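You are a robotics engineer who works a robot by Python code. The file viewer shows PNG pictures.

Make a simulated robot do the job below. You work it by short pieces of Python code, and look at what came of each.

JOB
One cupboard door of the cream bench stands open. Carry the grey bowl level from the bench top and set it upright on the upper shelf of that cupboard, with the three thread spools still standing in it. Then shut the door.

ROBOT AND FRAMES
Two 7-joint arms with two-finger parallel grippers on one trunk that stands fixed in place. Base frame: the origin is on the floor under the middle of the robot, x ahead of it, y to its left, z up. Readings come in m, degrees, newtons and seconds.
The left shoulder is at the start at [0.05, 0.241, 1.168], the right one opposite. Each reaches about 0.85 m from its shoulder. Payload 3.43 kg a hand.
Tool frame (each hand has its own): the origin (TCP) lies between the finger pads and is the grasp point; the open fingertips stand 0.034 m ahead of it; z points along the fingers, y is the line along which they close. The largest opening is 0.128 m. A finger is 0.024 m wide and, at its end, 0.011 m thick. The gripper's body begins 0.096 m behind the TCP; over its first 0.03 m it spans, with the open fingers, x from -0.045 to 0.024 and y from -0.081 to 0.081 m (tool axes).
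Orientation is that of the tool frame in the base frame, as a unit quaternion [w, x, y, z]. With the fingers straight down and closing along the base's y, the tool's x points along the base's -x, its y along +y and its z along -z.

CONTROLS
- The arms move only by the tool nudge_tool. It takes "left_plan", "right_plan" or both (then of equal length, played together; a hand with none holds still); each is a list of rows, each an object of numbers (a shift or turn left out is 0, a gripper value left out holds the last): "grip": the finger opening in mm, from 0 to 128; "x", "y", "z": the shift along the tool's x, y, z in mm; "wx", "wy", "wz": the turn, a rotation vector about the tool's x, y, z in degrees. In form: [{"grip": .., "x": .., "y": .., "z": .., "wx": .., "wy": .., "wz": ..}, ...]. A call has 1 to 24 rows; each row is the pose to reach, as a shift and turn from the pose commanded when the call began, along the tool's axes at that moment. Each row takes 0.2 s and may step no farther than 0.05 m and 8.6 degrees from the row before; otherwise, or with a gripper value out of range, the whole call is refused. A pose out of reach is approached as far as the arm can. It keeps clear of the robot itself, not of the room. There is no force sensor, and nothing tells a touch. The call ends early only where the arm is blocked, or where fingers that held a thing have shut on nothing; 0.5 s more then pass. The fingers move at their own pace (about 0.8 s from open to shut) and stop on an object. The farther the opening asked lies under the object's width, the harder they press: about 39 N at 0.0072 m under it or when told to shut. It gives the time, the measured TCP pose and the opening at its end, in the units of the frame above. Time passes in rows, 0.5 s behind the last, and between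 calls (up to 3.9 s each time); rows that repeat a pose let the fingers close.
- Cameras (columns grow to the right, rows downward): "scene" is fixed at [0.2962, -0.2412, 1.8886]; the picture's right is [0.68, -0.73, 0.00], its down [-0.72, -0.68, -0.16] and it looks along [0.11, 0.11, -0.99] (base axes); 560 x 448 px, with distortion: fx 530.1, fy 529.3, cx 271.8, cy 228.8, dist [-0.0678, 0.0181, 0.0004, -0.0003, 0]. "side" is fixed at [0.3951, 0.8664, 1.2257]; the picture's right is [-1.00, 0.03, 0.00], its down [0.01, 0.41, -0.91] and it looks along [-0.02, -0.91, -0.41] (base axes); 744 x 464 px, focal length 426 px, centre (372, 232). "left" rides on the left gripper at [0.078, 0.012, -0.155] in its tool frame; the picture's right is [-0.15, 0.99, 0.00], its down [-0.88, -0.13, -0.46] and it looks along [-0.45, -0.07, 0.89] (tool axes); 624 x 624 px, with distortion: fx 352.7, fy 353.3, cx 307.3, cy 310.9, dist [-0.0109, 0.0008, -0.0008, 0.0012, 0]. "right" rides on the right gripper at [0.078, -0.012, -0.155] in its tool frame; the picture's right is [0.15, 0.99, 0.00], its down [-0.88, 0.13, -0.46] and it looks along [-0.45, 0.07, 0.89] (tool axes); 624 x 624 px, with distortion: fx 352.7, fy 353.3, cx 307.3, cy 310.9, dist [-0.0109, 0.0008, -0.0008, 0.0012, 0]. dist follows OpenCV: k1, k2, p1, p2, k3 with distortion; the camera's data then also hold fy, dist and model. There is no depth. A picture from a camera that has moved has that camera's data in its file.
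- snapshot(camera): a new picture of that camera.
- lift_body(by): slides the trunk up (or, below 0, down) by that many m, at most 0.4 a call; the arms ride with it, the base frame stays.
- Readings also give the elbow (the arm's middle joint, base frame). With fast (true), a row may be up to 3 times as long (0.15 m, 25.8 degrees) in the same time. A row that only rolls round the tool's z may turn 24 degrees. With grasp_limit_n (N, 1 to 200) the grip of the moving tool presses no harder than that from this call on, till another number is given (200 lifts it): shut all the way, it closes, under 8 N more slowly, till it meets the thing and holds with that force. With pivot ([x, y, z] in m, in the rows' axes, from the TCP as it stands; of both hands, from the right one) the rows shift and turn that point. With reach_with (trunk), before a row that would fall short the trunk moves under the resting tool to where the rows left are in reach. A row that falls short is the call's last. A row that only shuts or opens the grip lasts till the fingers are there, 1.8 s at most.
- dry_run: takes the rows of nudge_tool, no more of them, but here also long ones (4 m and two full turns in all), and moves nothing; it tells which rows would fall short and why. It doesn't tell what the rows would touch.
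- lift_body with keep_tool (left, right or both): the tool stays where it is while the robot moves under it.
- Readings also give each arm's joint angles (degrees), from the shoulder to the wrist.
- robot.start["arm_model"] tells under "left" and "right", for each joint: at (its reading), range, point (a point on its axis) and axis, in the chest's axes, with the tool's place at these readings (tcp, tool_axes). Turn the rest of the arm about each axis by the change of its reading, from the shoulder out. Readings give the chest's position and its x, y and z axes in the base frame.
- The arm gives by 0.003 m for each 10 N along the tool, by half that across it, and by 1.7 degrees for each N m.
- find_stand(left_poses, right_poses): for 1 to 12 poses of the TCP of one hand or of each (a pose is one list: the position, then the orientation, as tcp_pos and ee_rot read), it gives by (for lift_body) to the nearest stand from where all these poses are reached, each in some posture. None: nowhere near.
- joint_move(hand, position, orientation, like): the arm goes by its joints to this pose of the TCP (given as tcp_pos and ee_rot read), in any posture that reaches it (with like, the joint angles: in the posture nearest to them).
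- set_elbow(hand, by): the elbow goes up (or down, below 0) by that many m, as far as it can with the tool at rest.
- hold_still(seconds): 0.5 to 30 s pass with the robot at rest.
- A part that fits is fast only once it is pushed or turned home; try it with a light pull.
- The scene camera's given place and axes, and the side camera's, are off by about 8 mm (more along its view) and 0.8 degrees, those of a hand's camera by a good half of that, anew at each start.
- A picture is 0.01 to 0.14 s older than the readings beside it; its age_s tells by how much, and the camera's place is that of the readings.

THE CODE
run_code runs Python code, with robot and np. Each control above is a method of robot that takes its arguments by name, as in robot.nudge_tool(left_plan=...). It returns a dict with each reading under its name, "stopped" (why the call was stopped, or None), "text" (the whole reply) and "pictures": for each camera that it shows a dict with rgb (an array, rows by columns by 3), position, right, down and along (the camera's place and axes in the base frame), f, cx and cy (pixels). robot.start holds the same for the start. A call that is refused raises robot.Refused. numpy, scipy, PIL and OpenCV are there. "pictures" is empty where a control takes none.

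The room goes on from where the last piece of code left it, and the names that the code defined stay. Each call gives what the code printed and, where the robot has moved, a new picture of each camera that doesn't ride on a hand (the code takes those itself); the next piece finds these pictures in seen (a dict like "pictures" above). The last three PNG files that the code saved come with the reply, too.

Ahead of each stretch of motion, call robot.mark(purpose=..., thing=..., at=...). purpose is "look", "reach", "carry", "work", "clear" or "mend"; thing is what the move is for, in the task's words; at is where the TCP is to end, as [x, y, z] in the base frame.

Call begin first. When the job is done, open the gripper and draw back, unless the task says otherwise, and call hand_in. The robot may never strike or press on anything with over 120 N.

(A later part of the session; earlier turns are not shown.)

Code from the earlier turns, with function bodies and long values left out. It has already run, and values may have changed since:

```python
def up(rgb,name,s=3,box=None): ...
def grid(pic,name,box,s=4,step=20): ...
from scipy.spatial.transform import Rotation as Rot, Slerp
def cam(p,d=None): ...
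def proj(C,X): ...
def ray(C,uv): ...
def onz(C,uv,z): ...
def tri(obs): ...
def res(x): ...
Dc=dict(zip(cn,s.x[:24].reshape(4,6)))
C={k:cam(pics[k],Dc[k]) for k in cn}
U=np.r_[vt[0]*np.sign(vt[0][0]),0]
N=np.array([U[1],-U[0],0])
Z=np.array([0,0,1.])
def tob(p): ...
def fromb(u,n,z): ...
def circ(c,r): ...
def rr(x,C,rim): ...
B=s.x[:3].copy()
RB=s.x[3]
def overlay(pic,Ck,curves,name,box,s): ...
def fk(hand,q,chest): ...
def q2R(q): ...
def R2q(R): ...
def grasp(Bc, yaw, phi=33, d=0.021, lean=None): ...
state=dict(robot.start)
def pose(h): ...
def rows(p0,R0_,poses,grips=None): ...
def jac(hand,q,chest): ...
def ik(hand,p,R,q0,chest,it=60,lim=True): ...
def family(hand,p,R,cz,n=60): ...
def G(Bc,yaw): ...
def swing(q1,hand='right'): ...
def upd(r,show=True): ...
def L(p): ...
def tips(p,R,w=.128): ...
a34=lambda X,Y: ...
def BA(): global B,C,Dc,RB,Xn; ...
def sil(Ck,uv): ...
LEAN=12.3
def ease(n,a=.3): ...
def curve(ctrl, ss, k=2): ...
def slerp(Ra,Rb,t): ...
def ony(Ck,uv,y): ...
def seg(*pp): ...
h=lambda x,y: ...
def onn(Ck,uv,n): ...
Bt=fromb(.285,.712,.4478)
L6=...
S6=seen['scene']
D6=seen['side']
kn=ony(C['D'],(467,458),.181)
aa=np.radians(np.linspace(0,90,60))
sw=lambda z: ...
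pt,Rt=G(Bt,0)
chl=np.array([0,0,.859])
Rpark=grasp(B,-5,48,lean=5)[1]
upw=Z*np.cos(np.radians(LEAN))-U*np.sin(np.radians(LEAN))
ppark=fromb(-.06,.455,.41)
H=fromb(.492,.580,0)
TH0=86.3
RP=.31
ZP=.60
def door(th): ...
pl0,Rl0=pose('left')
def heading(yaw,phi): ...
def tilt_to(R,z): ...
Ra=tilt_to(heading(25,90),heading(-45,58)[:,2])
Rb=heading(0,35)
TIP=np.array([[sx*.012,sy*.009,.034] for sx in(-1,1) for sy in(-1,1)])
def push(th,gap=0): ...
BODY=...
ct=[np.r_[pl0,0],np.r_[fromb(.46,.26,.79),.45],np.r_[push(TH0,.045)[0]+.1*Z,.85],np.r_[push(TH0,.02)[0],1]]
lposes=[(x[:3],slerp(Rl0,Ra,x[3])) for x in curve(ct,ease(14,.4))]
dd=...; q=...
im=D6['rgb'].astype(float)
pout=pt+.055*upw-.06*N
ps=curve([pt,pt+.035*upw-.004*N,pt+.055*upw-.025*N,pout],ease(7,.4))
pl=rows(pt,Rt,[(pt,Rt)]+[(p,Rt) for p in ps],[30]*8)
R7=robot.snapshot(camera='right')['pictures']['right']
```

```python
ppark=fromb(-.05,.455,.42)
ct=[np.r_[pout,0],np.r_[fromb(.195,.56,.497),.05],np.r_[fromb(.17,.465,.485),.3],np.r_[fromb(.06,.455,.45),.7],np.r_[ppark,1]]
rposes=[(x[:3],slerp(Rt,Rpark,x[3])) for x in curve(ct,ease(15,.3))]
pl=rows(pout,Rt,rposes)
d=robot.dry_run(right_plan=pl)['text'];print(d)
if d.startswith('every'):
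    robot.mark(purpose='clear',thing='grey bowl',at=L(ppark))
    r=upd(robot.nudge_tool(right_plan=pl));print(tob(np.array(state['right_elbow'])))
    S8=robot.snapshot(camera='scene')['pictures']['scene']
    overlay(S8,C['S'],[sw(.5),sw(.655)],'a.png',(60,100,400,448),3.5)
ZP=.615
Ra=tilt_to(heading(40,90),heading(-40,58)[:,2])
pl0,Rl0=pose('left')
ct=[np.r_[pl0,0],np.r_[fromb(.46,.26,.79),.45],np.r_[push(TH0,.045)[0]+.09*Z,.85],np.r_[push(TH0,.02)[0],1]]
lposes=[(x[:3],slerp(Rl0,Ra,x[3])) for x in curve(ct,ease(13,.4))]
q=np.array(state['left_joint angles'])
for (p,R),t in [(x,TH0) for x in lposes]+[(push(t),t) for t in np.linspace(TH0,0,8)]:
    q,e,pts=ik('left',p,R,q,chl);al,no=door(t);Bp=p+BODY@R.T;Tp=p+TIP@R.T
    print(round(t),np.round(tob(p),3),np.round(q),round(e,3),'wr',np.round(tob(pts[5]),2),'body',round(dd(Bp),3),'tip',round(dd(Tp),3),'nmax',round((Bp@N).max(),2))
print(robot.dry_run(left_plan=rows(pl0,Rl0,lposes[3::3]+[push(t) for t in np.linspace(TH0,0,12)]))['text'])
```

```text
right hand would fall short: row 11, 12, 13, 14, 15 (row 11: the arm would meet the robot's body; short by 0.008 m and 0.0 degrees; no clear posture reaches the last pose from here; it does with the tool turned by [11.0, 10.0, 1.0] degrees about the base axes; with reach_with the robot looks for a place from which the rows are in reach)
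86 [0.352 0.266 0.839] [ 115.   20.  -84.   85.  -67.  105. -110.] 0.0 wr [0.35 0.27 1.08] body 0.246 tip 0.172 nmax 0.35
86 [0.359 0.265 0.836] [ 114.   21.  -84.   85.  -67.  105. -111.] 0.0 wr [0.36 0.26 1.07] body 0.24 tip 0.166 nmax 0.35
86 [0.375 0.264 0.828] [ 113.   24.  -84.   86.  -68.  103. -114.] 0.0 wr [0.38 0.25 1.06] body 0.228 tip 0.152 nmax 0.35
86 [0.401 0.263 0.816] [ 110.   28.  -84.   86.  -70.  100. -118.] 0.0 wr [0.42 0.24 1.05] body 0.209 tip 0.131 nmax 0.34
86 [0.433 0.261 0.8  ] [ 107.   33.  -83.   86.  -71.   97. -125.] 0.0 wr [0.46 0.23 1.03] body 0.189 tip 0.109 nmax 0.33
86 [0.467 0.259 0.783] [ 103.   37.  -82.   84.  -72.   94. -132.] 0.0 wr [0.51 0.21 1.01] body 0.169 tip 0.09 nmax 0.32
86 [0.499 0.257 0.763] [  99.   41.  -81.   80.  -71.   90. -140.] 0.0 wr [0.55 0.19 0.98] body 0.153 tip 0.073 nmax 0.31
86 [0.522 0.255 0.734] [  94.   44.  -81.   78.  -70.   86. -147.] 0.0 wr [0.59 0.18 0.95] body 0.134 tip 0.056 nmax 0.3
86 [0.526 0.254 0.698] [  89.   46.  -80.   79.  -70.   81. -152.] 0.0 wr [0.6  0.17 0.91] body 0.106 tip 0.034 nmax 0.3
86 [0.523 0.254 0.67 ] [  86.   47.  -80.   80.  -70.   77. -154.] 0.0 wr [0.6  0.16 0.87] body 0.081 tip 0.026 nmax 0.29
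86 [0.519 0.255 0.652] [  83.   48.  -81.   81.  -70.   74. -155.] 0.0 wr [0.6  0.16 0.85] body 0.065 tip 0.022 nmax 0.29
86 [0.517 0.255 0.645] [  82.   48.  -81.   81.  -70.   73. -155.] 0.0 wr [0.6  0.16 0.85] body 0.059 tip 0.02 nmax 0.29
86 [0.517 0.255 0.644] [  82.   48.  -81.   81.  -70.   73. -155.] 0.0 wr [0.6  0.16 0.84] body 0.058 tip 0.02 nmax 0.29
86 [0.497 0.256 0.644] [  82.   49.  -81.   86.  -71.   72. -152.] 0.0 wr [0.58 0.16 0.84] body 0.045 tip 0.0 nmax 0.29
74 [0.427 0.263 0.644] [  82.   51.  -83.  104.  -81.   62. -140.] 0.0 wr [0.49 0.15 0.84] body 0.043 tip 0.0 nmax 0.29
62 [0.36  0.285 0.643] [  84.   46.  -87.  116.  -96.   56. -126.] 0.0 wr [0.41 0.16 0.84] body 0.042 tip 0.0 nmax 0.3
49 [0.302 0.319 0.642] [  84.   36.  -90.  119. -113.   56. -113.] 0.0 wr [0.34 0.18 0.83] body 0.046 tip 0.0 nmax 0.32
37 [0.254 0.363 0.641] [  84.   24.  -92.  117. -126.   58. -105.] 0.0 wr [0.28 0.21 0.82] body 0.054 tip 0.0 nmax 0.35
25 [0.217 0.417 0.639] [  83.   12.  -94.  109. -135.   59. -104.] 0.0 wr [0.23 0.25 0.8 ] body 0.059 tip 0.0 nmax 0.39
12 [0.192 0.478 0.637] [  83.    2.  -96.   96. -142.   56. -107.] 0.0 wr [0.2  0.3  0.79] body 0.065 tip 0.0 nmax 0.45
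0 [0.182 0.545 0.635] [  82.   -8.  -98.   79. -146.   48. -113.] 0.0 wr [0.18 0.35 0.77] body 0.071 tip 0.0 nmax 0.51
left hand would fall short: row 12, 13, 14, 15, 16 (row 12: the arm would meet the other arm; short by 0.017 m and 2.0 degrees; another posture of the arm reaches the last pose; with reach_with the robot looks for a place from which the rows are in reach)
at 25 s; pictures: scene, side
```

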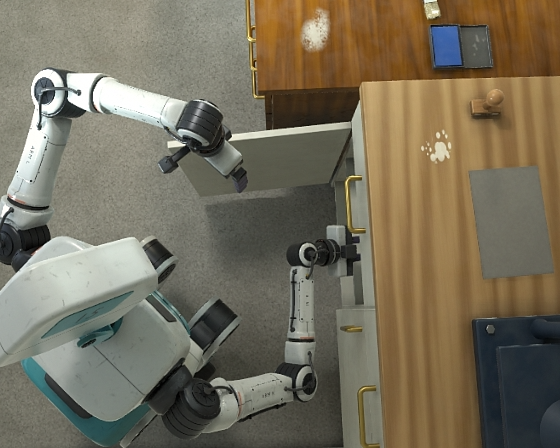

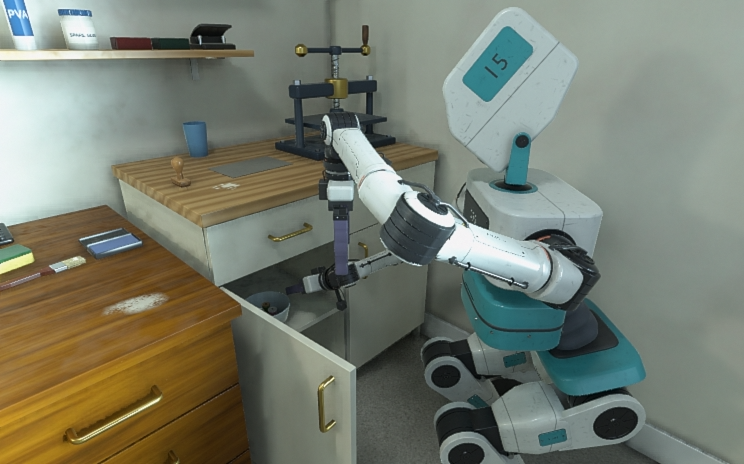

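```python
def parkpath(phi,u,n,z,yaw):
    Rp=grasp(B,yaw,phi,lean=3)[1];pp=fromb(u,n,z)
    ct=[np.r_[pout,0],np.r_[fromb(.195,.57,.497),.05],np.r_[fromb(.17,.475,.46),.5],np.r_[fromb(.06,n,z+.015),.92],np.r_[pp,1]]
    return [(x[:3],slerp(Rt,Rp,x[3])) for x in curve(ct,ease(15,.3))]
for a in [(60,-.06,.465,.385,0),(68,-.06,.46,.37,0)]:
    rp=parkpath(*a);print(a,robot.dry_run(right_plan=rows(pout,Rt,rp))['text'])
    q=np.array(state['right_joint angles'])
    for p,R in rp:
        q,e,pts=ik('right',p,R,q,chl);Bp=p+(BODY*[1,-1,1])@R.T
        print(np.round(tob(p+.034*R[:,2]),3),np.round(q),'el',np.round(tob(pts[3]),2),'wr',np.round(tob(pts[5]),2),'from hinge',np.round(np.linalg.norm((Bp-H)[:,:2],axis=1).min(),3))
```

```text
(60, -0.06, 0.465, 0.385, 0) every row is in reach
[0.204 0.676 0.483] [ 31.  29. -50.  90. -17. -81.  98.] el [-0.12  0.41  0.63] wr [0.17 0.44 0.62] from hinge 0.221
[0.203 0.665 0.482] [ 30.  29. -50.  92. -18. -83.  98.] el [-0.13  0.41  0.63] wr [0.17 0.43 0.62] from hinge 0.223
[0.201 0.642 0.48 ] [ 29.  29. -51.  95. -19. -86.  98.] el [-0.13  0.4   0.62] wr [0.17 0.41 0.62] from hinge 0.23
[0.197 0.608 0.475] [ 27.  28. -52. 100. -19. -90.  98.] el [-0.13  0.4   0.61] wr [0.17 0.38 0.62] from hinge 0.243
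[0.19  0.569 0.465] [ 24.  27. -53. 104. -19. -95.  98.] el [-0.14  0.38  0.6 ] wr [0.16 0.35 0.62] from hinge 0.258
[0.18  0.532 0.449] [ 21.  26. -53. 108. -17. -98.  98.] el [-0.14  0.37  0.6 ] wr [0.15 0.33 0.63] from hinge 0.276
[0.156 0.504 0.428] [ 17.  28. -52. 112. -13. -99.  98.] el [-0.16  0.37  0.59] wr [0.13 0.32 0.62] from hinge 0.302
[0.123 0.492 0.407] [ 13.  33. -51. 115.  -9. -97.  98.] el [-0.19  0.37  0.6 ] wr [0.1  0.32 0.62] from hinge 0.33
[0.087 0.488 0.389] [  8.  38. -48. 118.  -5. -94.  99.] el [-0.23  0.37  0.61] wr [0.07 0.33 0.61] from hinge 0.36
[0.049 0.485 0.376] [  3.  44. -46. 121.  -2. -90. 100.] el [-0.26  0.37  0.63] wr [0.03 0.34 0.6 ] from hinge 0.393
[0.01  0.483 0.367] [ -3.  51. -44. 124.  -0. -85. 103.] el [-0.3   0.37  0.65] wr [-0.    0.34  0.6 ] from hinge 0.428
[-0.024  0.483  0.361] [ -8.  57. -43. 125.   1. -80. 106.] el [-0.32  0.38  0.68] wr [-0.04  0.34  0.59] from hinge 0.46
[-0.047  0.482  0.357] [-12.  62. -42. 126.   1. -76. 109.] el [-0.34  0.38  0.7 ] wr [-0.06  0.35  0.59] from hinge 0.482
[-0.057  0.482  0.356] [-13.  64. -42. 126.   1. -75. 110.] el [-0.34  0.38  0.71] wr [-0.07  0.35  0.59] from hinge 0.491
[-0.058  0.482  0.356] [-13.  64. -41. 126.   1. -74. 111.] el [-0.34  0.38  0.71] wr [-0.07  0.35  0.59] from hinge 0.493
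(68, -0.06, 0.46, 0.37, 0) every row is in reach
[0.204 0.676 0.483] [ 31.  29. -50.  90. -17. -81.  98.] el [-0.12  0.41  0.63] wr [0.17 0.44 0.62] from hinge 0.221
[0.203 0.665 0.482] [ 30.  29. -50.  92. -18. -83.  98.] el [-0.13  0.41  0.63] wr [0.17 0.43 0.62] from hinge 0.223
[0.201 0.641 0.48 ] [ 29.  29. -51.  95. -18. -86.  98.] el [-0.13  0.4   0.62] wr [0.17 0.41 0.62] from hinge 0.23
[0.197 0.606 0.474] [ 27.  28. -51. 100. -18. -90.  98.] el [-0.13  0.4   0.61] wr [0.17 0.38 0.62] from hinge 0.244
[0.19  0.566 0.463] [ 24.  27. -52. 105. -17. -95.  97.] el [-0.14  0.38  0.61] wr [0.16 0.35 0.63] from hinge 0.258
[0.179 0.528 0.446] [ 21.  27. -51. 109. -13. -98.  96.] el [-0.14  0.38  0.6 ] wr [0.15 0.34 0.63] from hinge 0.275
[0.155 0.501 0.423] [ 17.  29. -50. 113.  -8. -98.  96.] el [-0.17  0.37  0.6 ] wr [0.13 0.33 0.63] from hinge 0.3
[0.123 0.487 0.398] [ 13.  33. -47. 115.  -2. -96.  96.] el [-0.2   0.37  0.6 ] wr [0.1  0.34 0.62] from hinge 0.327
[0.088 0.481 0.377] [  8.  38. -45. 117.   3. -92.  96.] el [-0.23  0.37  0.61] wr [0.07 0.35 0.61] from hinge 0.356
[0.05  0.477 0.362] [  3.  44. -42. 119.   7. -87.  97.] el [-0.27  0.37  0.63] wr [0.03 0.36 0.6 ] from hinge 0.389
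[0.011 0.475 0.351] [ -3.  51. -40. 121.  10. -81.  98.] el [-0.3   0.37  0.65] wr [-0.    0.36  0.6 ] from hinge 0.425
[-0.023  0.473  0.344] [ -9.  57. -38. 123.  11. -76. 101.] el [-0.32  0.38  0.68] wr [-0.04  0.37  0.59] from hinge 0.457
[-0.047  0.473  0.34 ] [-13.  62. -36. 123.  12. -72. 103.] el [-0.34  0.38  0.7 ] wr [-0.06  0.37  0.59] from hinge 0.479
[-0.057  0.473  0.339] [-15.  63. -36. 124.  12. -70. 104.] el [-0.34  0.38  0.71] wr [-0.07  0.37  0.59] from hinge 0.489
[-0.058  0.473  0.339] [-15.  64. -36. 124.  12. -69. 104.] el [-0.35  0.38  0.71] wr [-0.07  0.37  0.59] from hinge 0.49
at 25 s; pictures: scene, side
```

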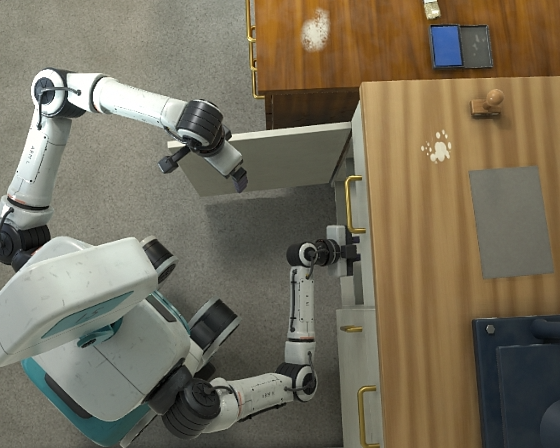

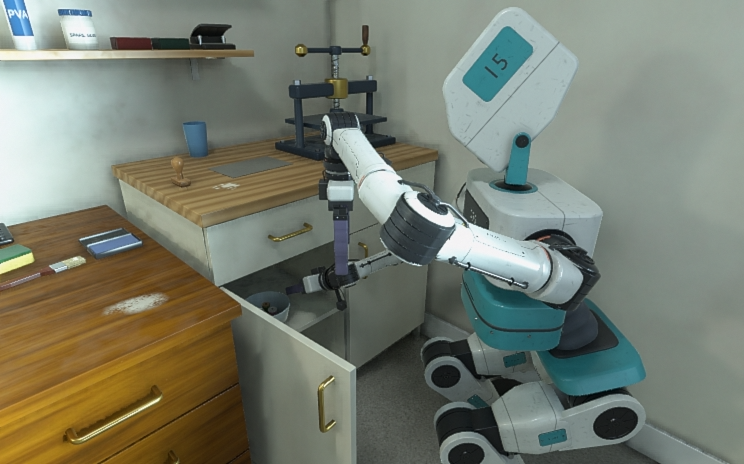

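```python
rp=parkpath(60,-.06,.465,.385,0)
robot.mark(purpose='clear',thing='grey bowl',at=L(rp[-1][0]))
r=upd(robot.nudge_tool(right_plan=rows(pout,Rt,rp)));print(tob(np.array(state['right_elbow'])))
S8=robot.snapshot(camera='scene')['pictures']['scene']
overlay(S8,C['S'],[sw(.5),sw(.655)],'a.png',(60,100,400,448),3.5)
L8=robot.snapshot(camera='left')['pictures']['left']
overlay(L8,cam(L8,Dc['L']),[sw(.5)],'b.png',(0,0,624,450),2)
pl0,Rl0=pose('left')
print(robot.dry_run(left_plan=rows(pl0,Rl0,lposes[3::3]+[push(t) for t in np.linspace(TH0,0,12)]))['text'])
```

```text
None
time_s: 28.6
left_tcp_pos: [0.4359, 0.0619, 0.8394]
left_ee_rot: [-0.001, -0.002, 1.0, 0.0]
left_gripper_width: 0.1281
left_joint angles: [115.1, 19.4, -84.2, 84.8, -66.9, 105.5, -110.1]
left_elbow: [0.3204, 0.324, 0.9869]
right_tcp_pos: [0.2864, -0.3708, 0.3853]
right_ee_rot: [0.247, 0.374, 0.891, -0.075]
right_gripper_width: 0.0295
right_joint angles: [-13.4, 64.4, -41.7, 126.6, 1.4, -74.4, 110.8]
right_elbow: [0.0318, -0.5177, 0.714]
right joints allow a turn about the tool's z of: [130.0, -310.0]
trunk travel left (down, up): [-0.03, 0.371]
chest position: [-0.0001, 0.0007, 0.8586]
chest axes: [[1.0, 0.0, 0.0], [0.0, 1.0, 0.0], [0.0, 0.0, 1.0]]
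[-0.3449  0.3873  0.714 ]
every row is in reach
at 29 s; pictures: scene, side, a.png, b.png
```

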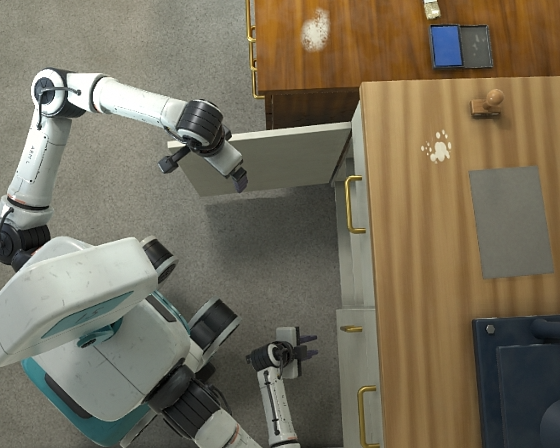

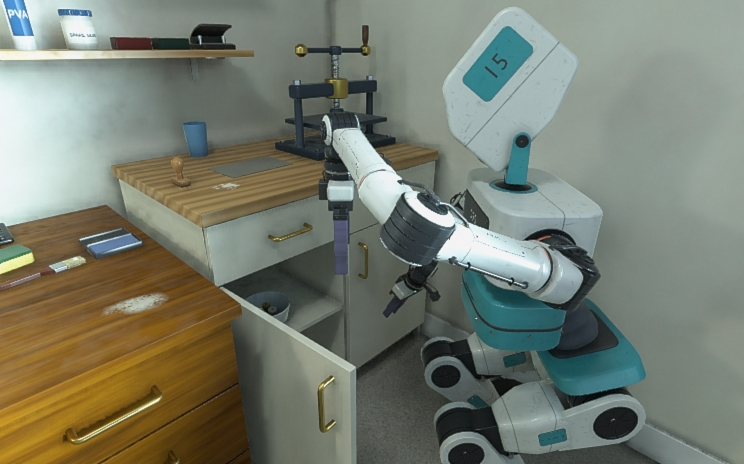

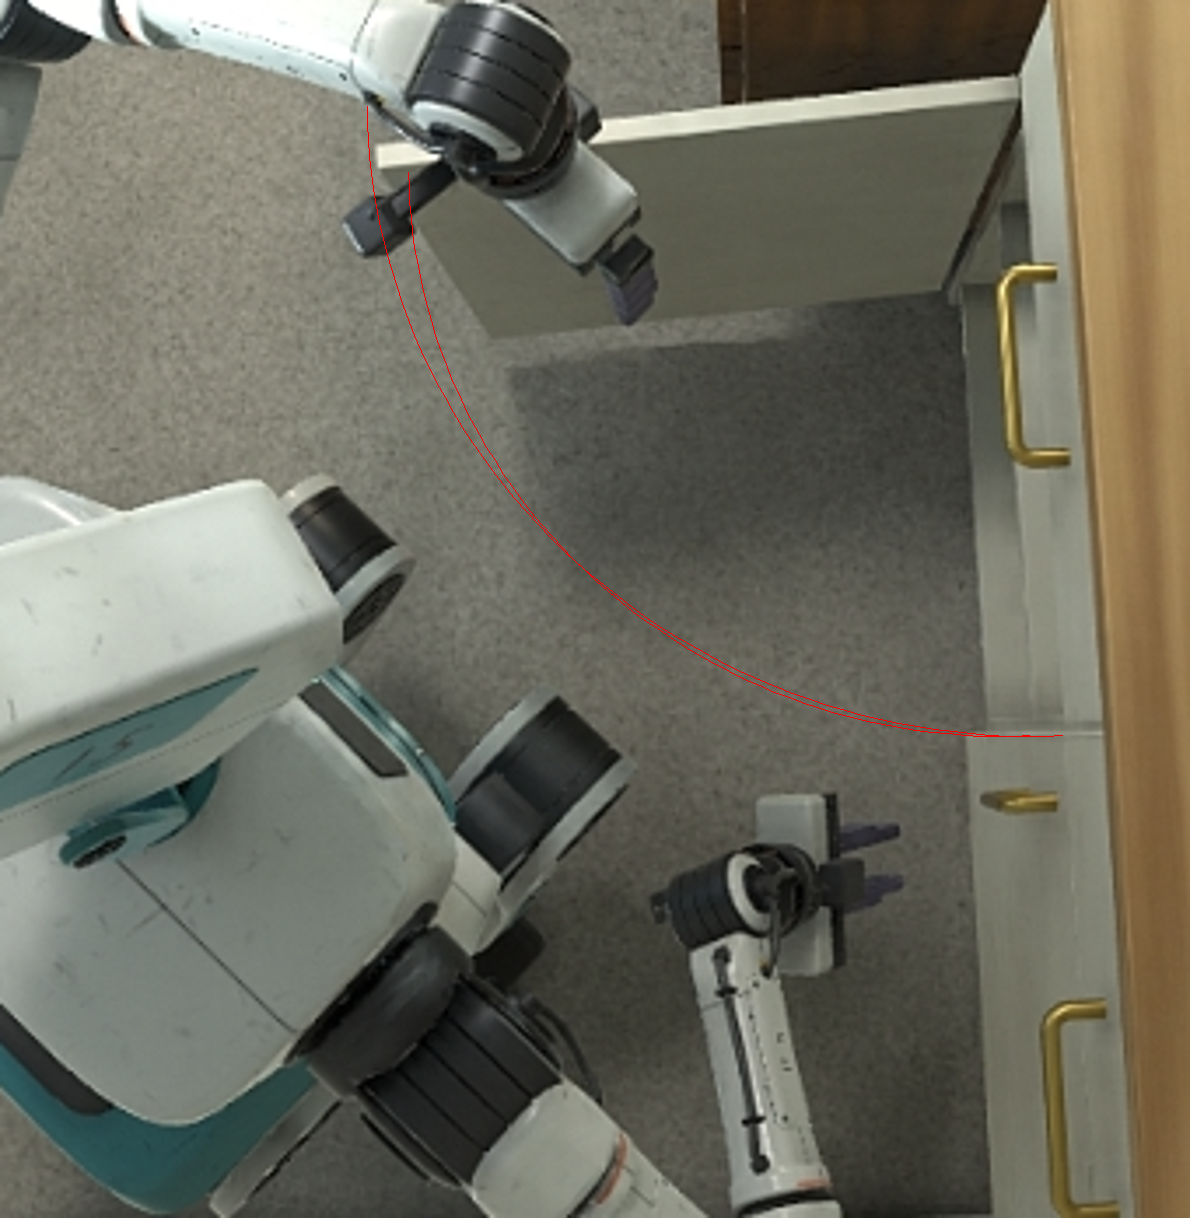

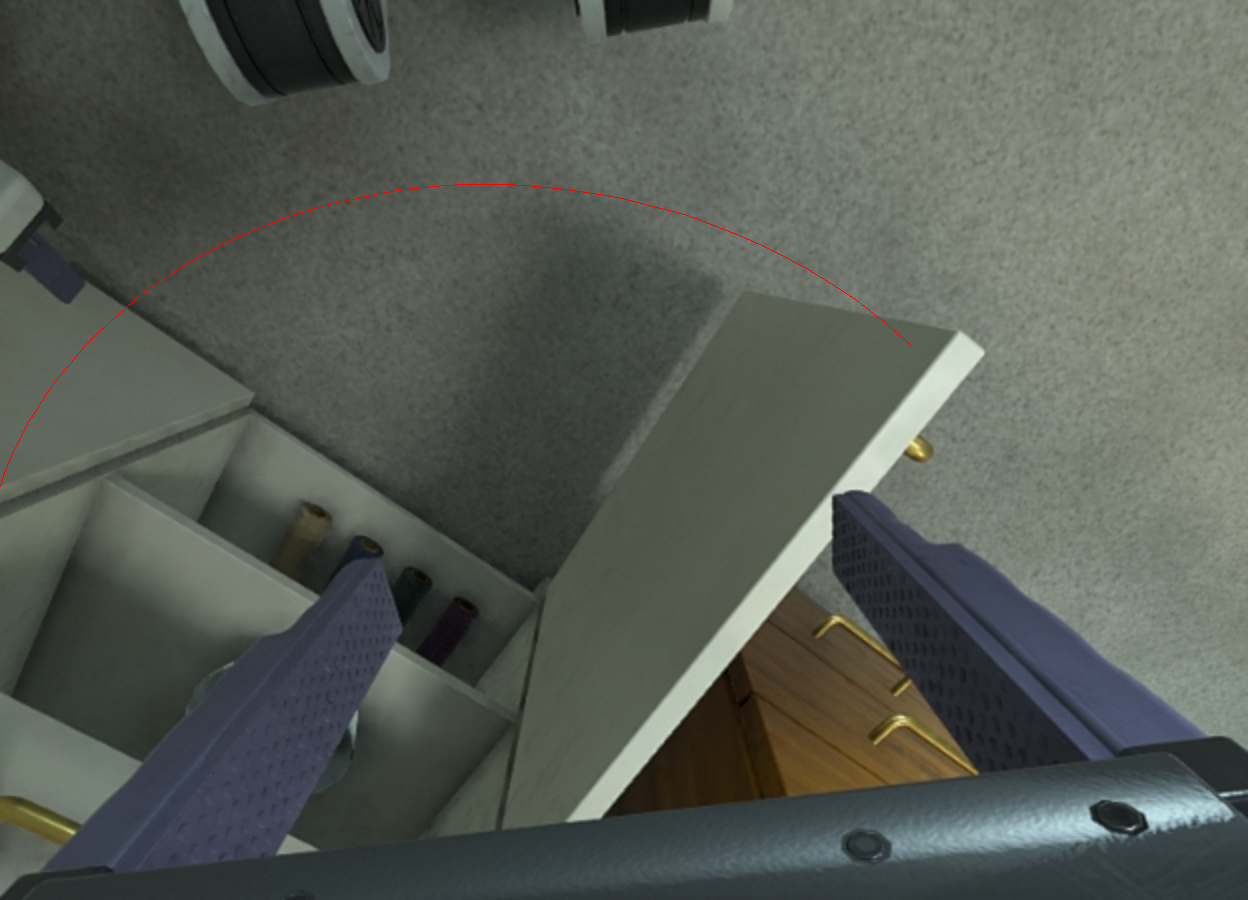

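```python
robot.mark(purpose='reach',thing='cupboard door',at=L(lposes[-1][0]))
r=upd(robot.nudge_tool(left_plan=rows(pl0,Rl0,lposes,[0]*len(lposes))))
err=np.linalg.norm(pose('left')[0]-lposes[-1][0]);print(err)
L9=robot.snapshot(camera='left')['pictures']['left'];up(L9['rgb'],'a.png',1.5)
if r['stopped'] is None and err<.006:
    extra=np.degrees(.02/RP);pp=[]
    for s in ease(25,.33)[:-1]:
        t=(TH0+extra)*(1-s)-.35*s
        pp.append(push(TH0,np.radians(t-TH0)*RP) if t>TH0 else push(t))
    robot.mark(purpose='work',thing='cupboard door',at=L(pp[-1][0]))
    r=upd(robot.nudge_tool(left_plan=rows(*lposes[-1],pp)));print(tob(pp[-1][0]),tob(pose('left')[0]))
    L10=robot.snapshot(camera='left')['pictures']['left'];up(L10['rgb'],'b.png',2)
    R10=robot.snapshot(camera='right')['pictures']['right'];up(R10['rgb'],'c.png',2)
```

```text
None
time_s: 31.6
left_tcp_pos: [0.5453, 0.1889, 0.6442]
left_ee_rot: [0.039, 0.041, 0.96, -0.273]
left_gripper_width: 0.0002
left_joint angles: [83.8, 48.2, -83.0, 81.4, -68.7, 72.3, -155.6]
left_elbow: [0.271, 0.461, 0.8345]
right_tcp_pos: [0.2867, -0.3707, 0.3852]
right_ee_rot: [0.247, 0.374, 0.891, -0.075]
right_gripper_width: 0.0295
right_joint angles: [-13.3, 64.5, -41.6, 126.7, 1.6, -74.6, 110.8]
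right_elbow: [0.0311, -0.5127, 0.713]
left joints allow a turn about the tool's z of: [10.0, -350.0]
trunk travel left (down, up): [-0.03, 0.371]
chest position: [-0.0016, 0.0004, 0.8572]
chest axes: [[1.0, 0.0, 0.0], [0.0, 1.0, 0.0], [0.0, 0.0, 1.0]]
0.001449741459268032
None
time_s: 36.8
left_tcp_pos: [0.516, -0.2558, 0.635]
left_ee_rot: [0.428, 0.338, 0.82, -0.175]
left_gripper_width: 0.0002
left_joint angles: [82.8, -8.5, -98.9, 79.0, -145.9, 47.6, -112.3]
left_elbow: [0.3505, 0.1761, 0.8181]
right_tcp_pos: [0.2875, -0.3711, 0.3855]
right_ee_rot: [0.247, 0.374, 0.891, -0.075]
right_gripper_width: 0.0295
right_joint angles: [-13.3, 64.3, -41.7, 126.3, 1.5, -74.3, 110.7]
right_elbow: [0.0304, -0.5143, 0.7144]
left joints allow a turn about the tool's z of: [80.0, -320.0]
trunk travel left (down, up): [-0.03, 0.371]
chest position: [-0.0011, 0.0007, 0.8592]
chest axes: [[1.0, 0.0, 0.0], [0.0, 1.0, 0.0], [0.0, 0.0, 1.0]]
[0.182  0.5468 0.6345] [0.1821 0.5464 0.635 ]
at 37 s; pictures: scene, side, a.png, b.png, c.png
```

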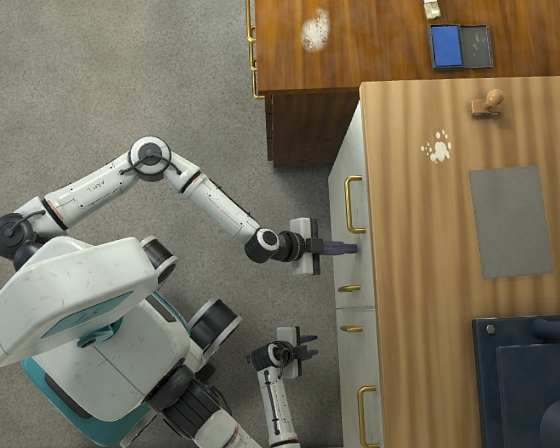

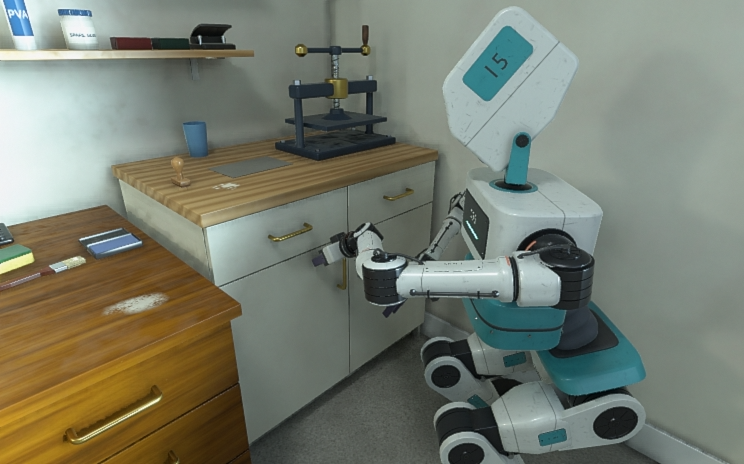

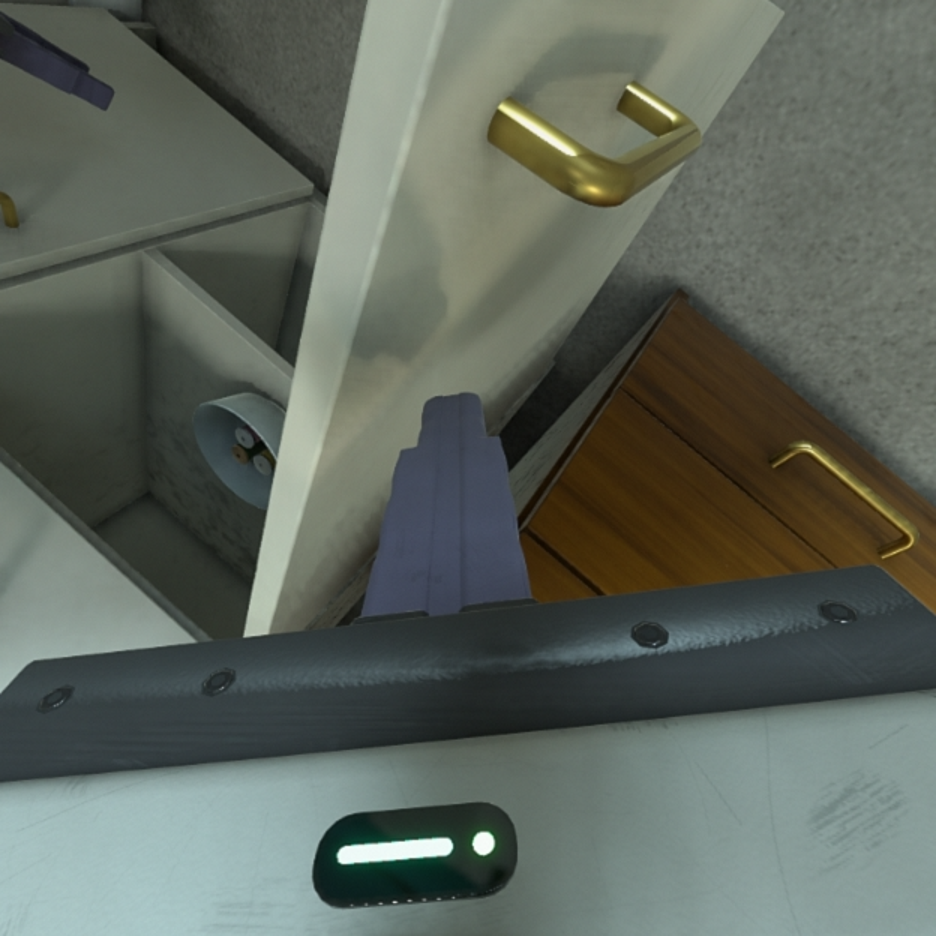

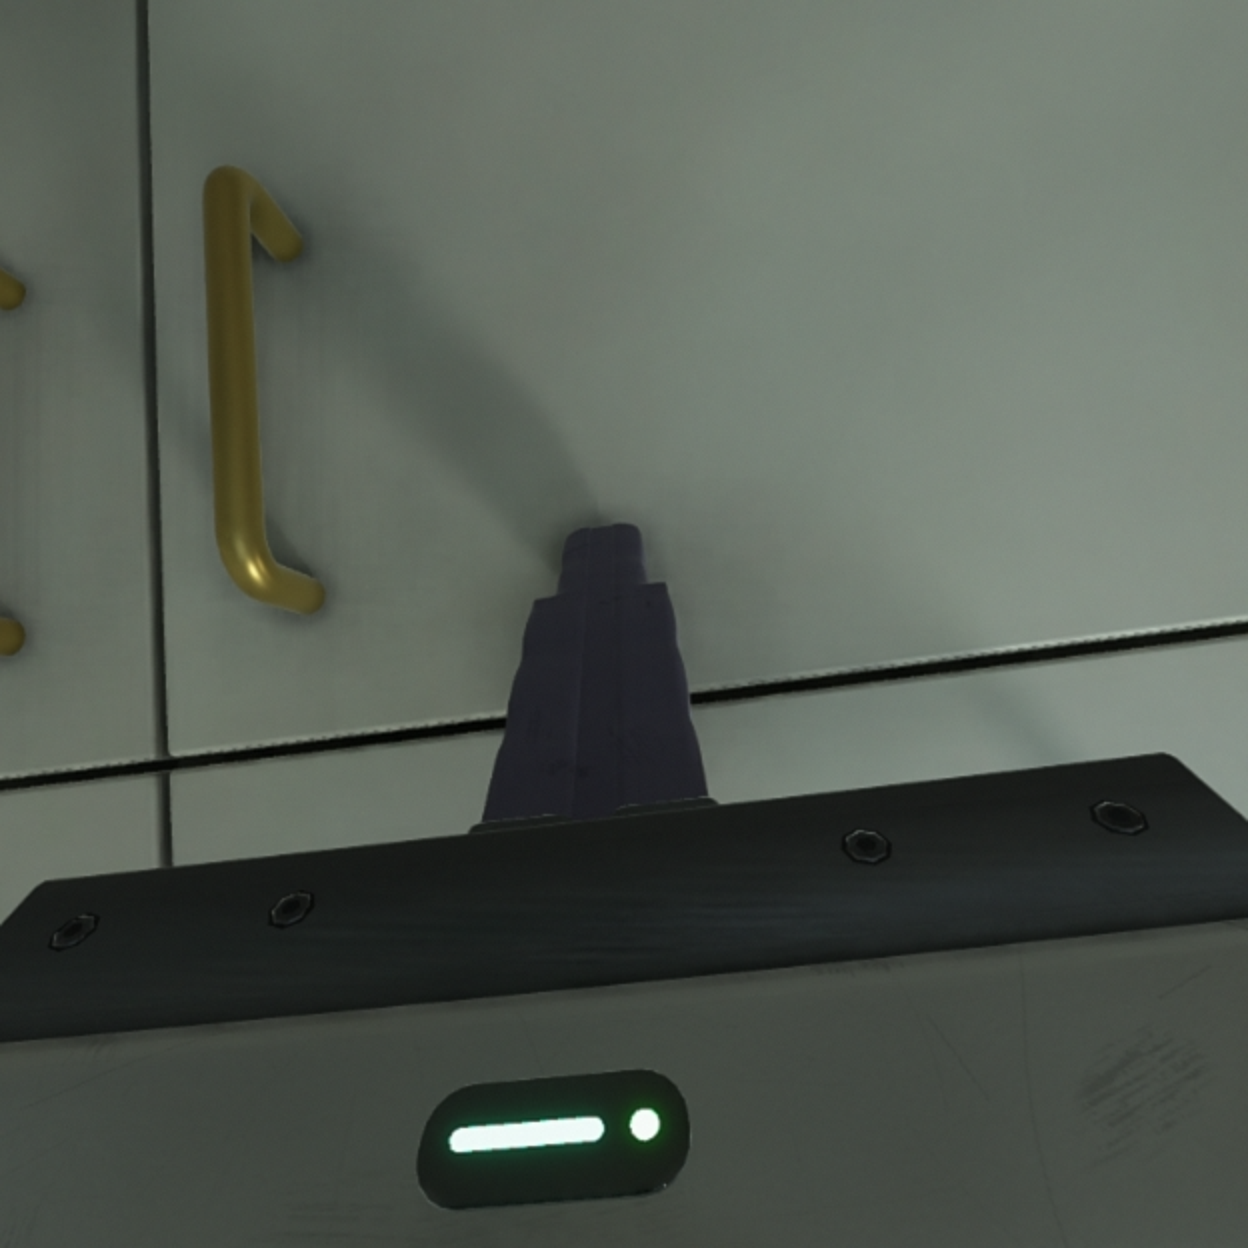

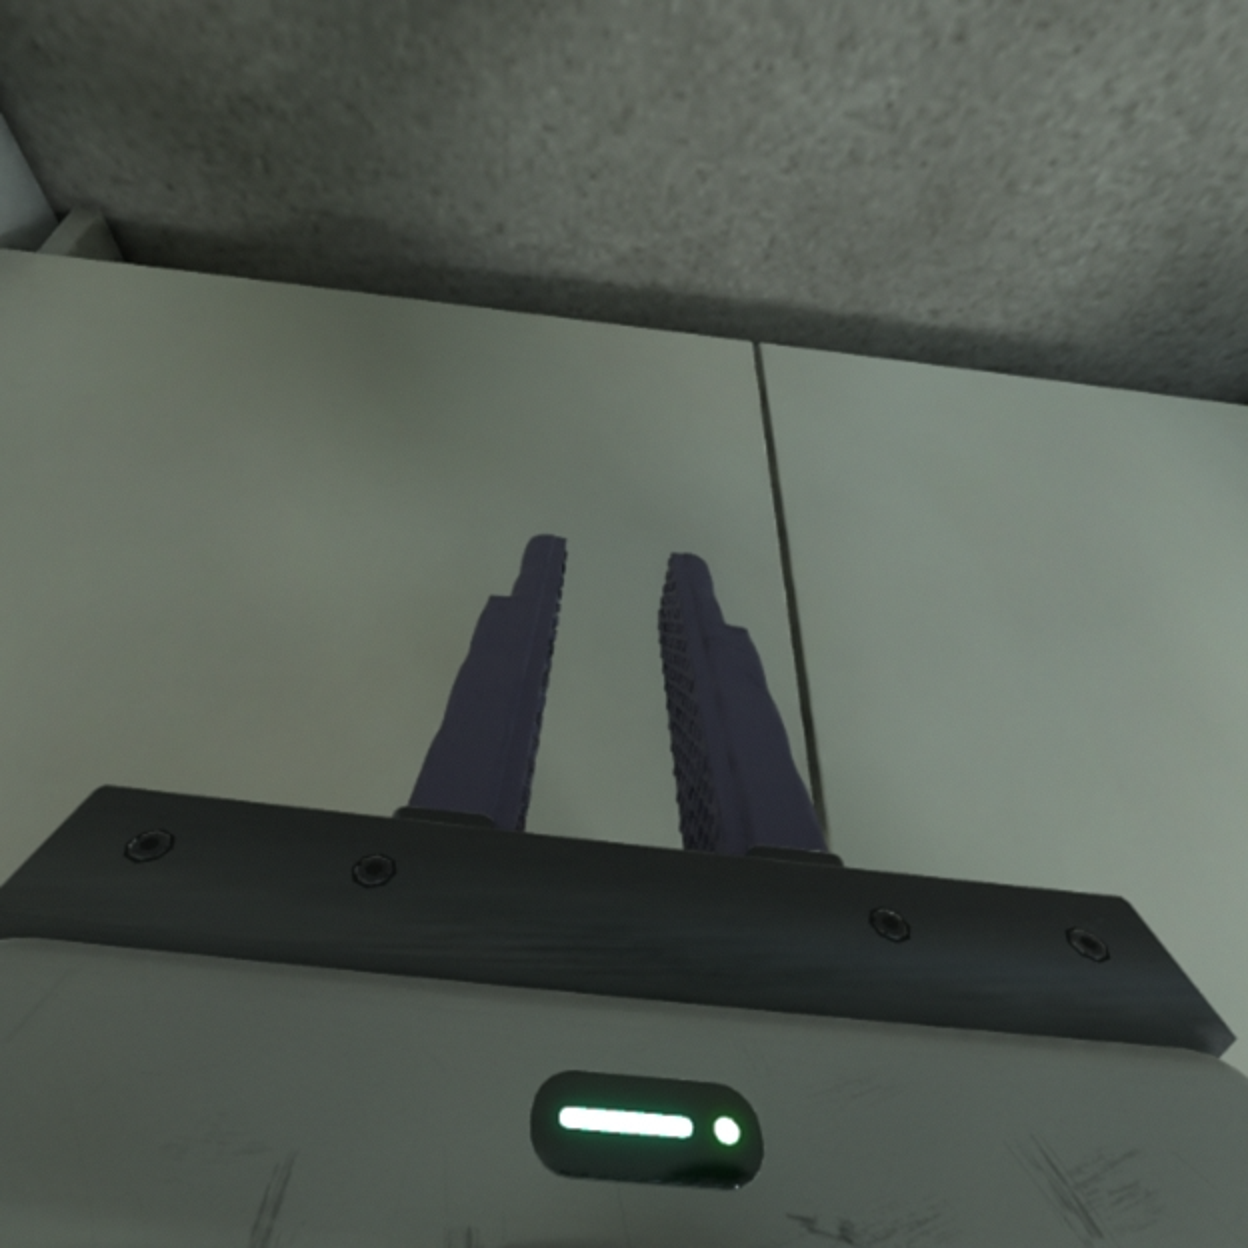

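```python
pe,Re=pp[-1];pb=pe-.13*N+.03*Z+.03*U
robot.mark(purpose='clear',thing='cupboard door',at=L(pb))
r=upd(robot.nudge_tool(left_plan=rows(pe,Re,[(pe+(pb-pe)*s,Re) for s in ease(7,.4)],[None,None]+[128]*5)))
up(robot.snapshot(camera='left')['pictures']['left']['rgb'],'a.png',1.5)
up(robot.snapshot(camera='right')['pictures']['right']['rgb'],'b.png',5,(280,120,480,240))
```

```text
None
time_s: 38.5
left_tcp_pos: [0.4461, -0.1431, 0.6652]
left_ee_rot: [0.428, 0.338, 0.819, -0.177]
left_gripper_width: 0.1276
left_joint angles: [86.2, 12.5, -98.2, 114.5, -150.6, 60.0, -103.9]
left_elbow: [0.3586, 0.2851, 0.8385]
right_tcp_pos: [0.2874, -0.3712, 0.3855]
right_ee_rot: [0.247, 0.374, 0.891, -0.075]
right_gripper_width: 0.0295
right_joint angles: [-13.3, 64.3, -41.7, 126.3, 1.5, -74.3, 110.7]
right_elbow: [0.0304, -0.5143, 0.7144]
left joints allow a turn about the tool's z of: [130.0, -320.0]
trunk travel left (down, up): [-0.03, 0.371]
chest position: [-0.0011, 0.0007, 0.8592]
chest axes: [[1.0, 0.0, 0.0], [0.0, 1.0, 0.0], [0.0, 0.0, 1.0]]
at 39 s; pictures: scene, side, a.png, b.png
```

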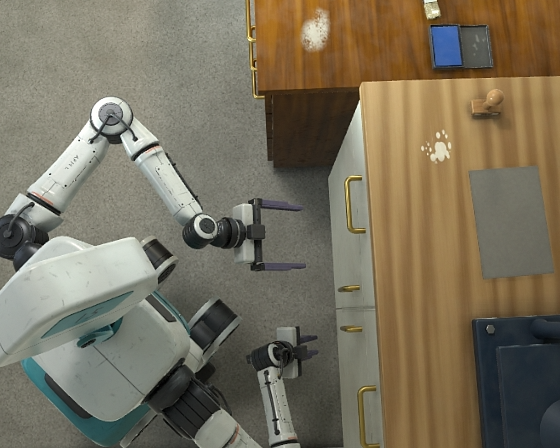

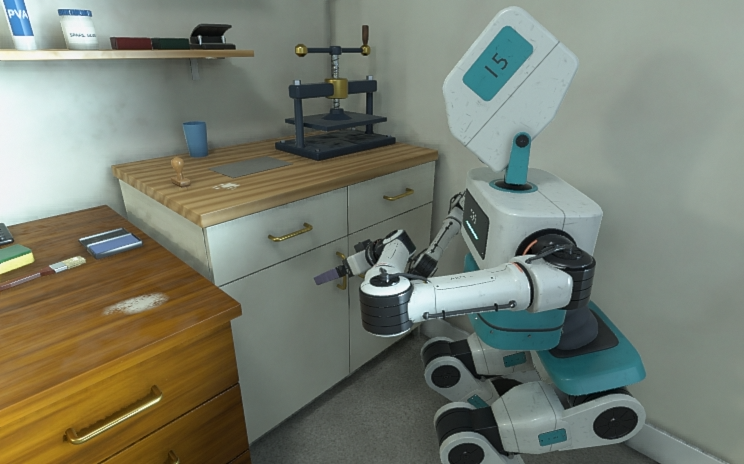

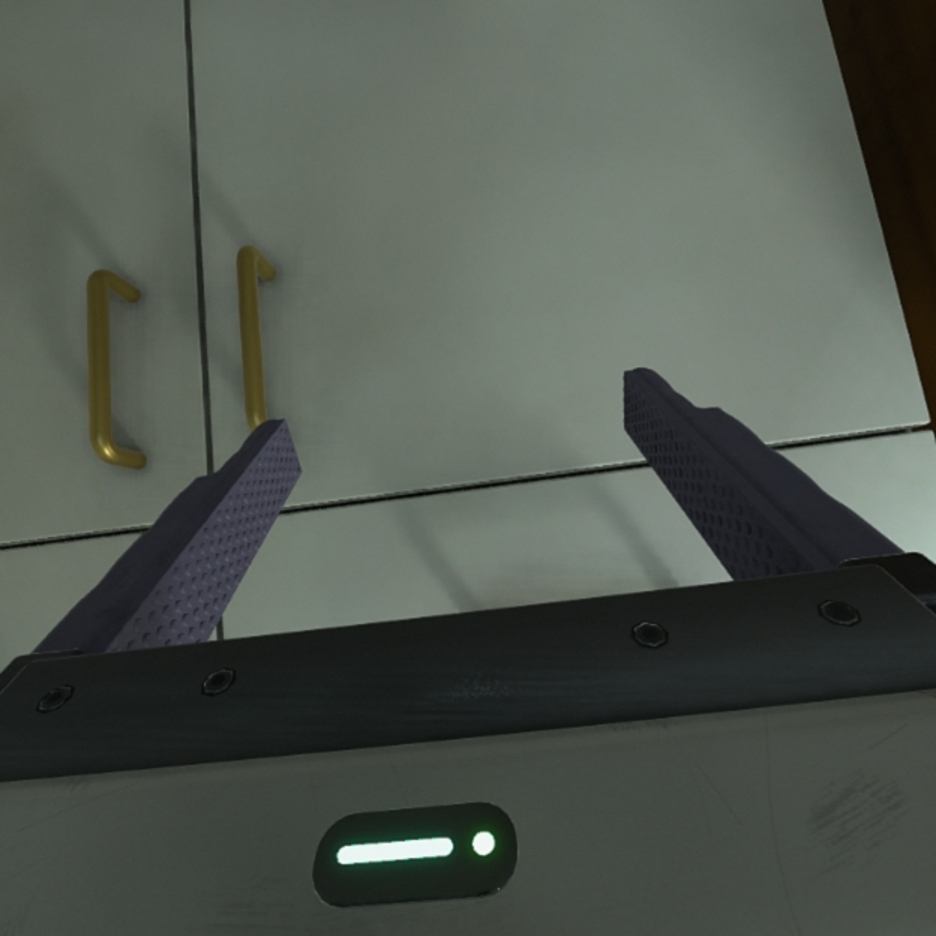

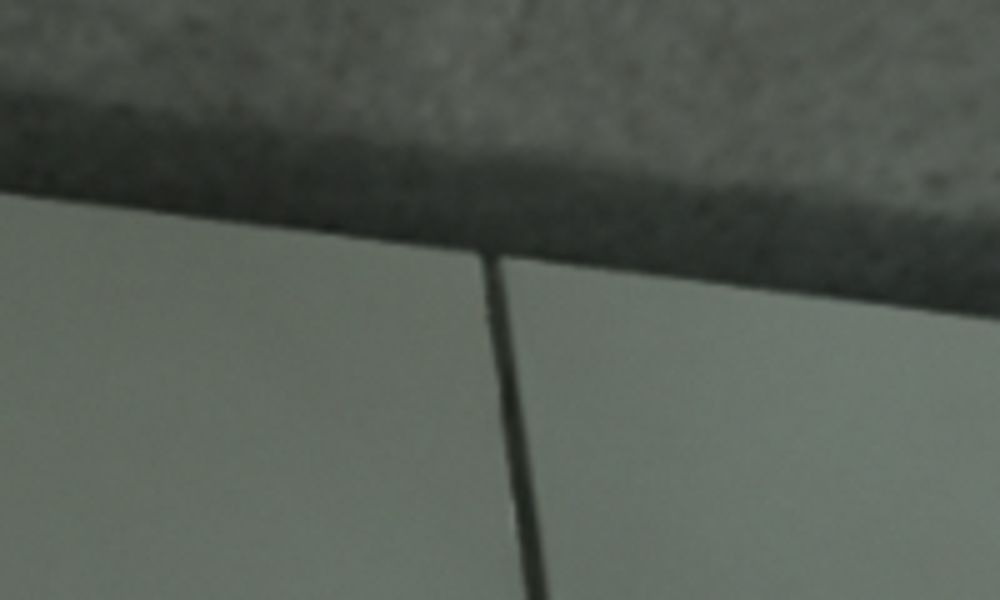

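Request:
hand_in()

```text
Handed in.
```

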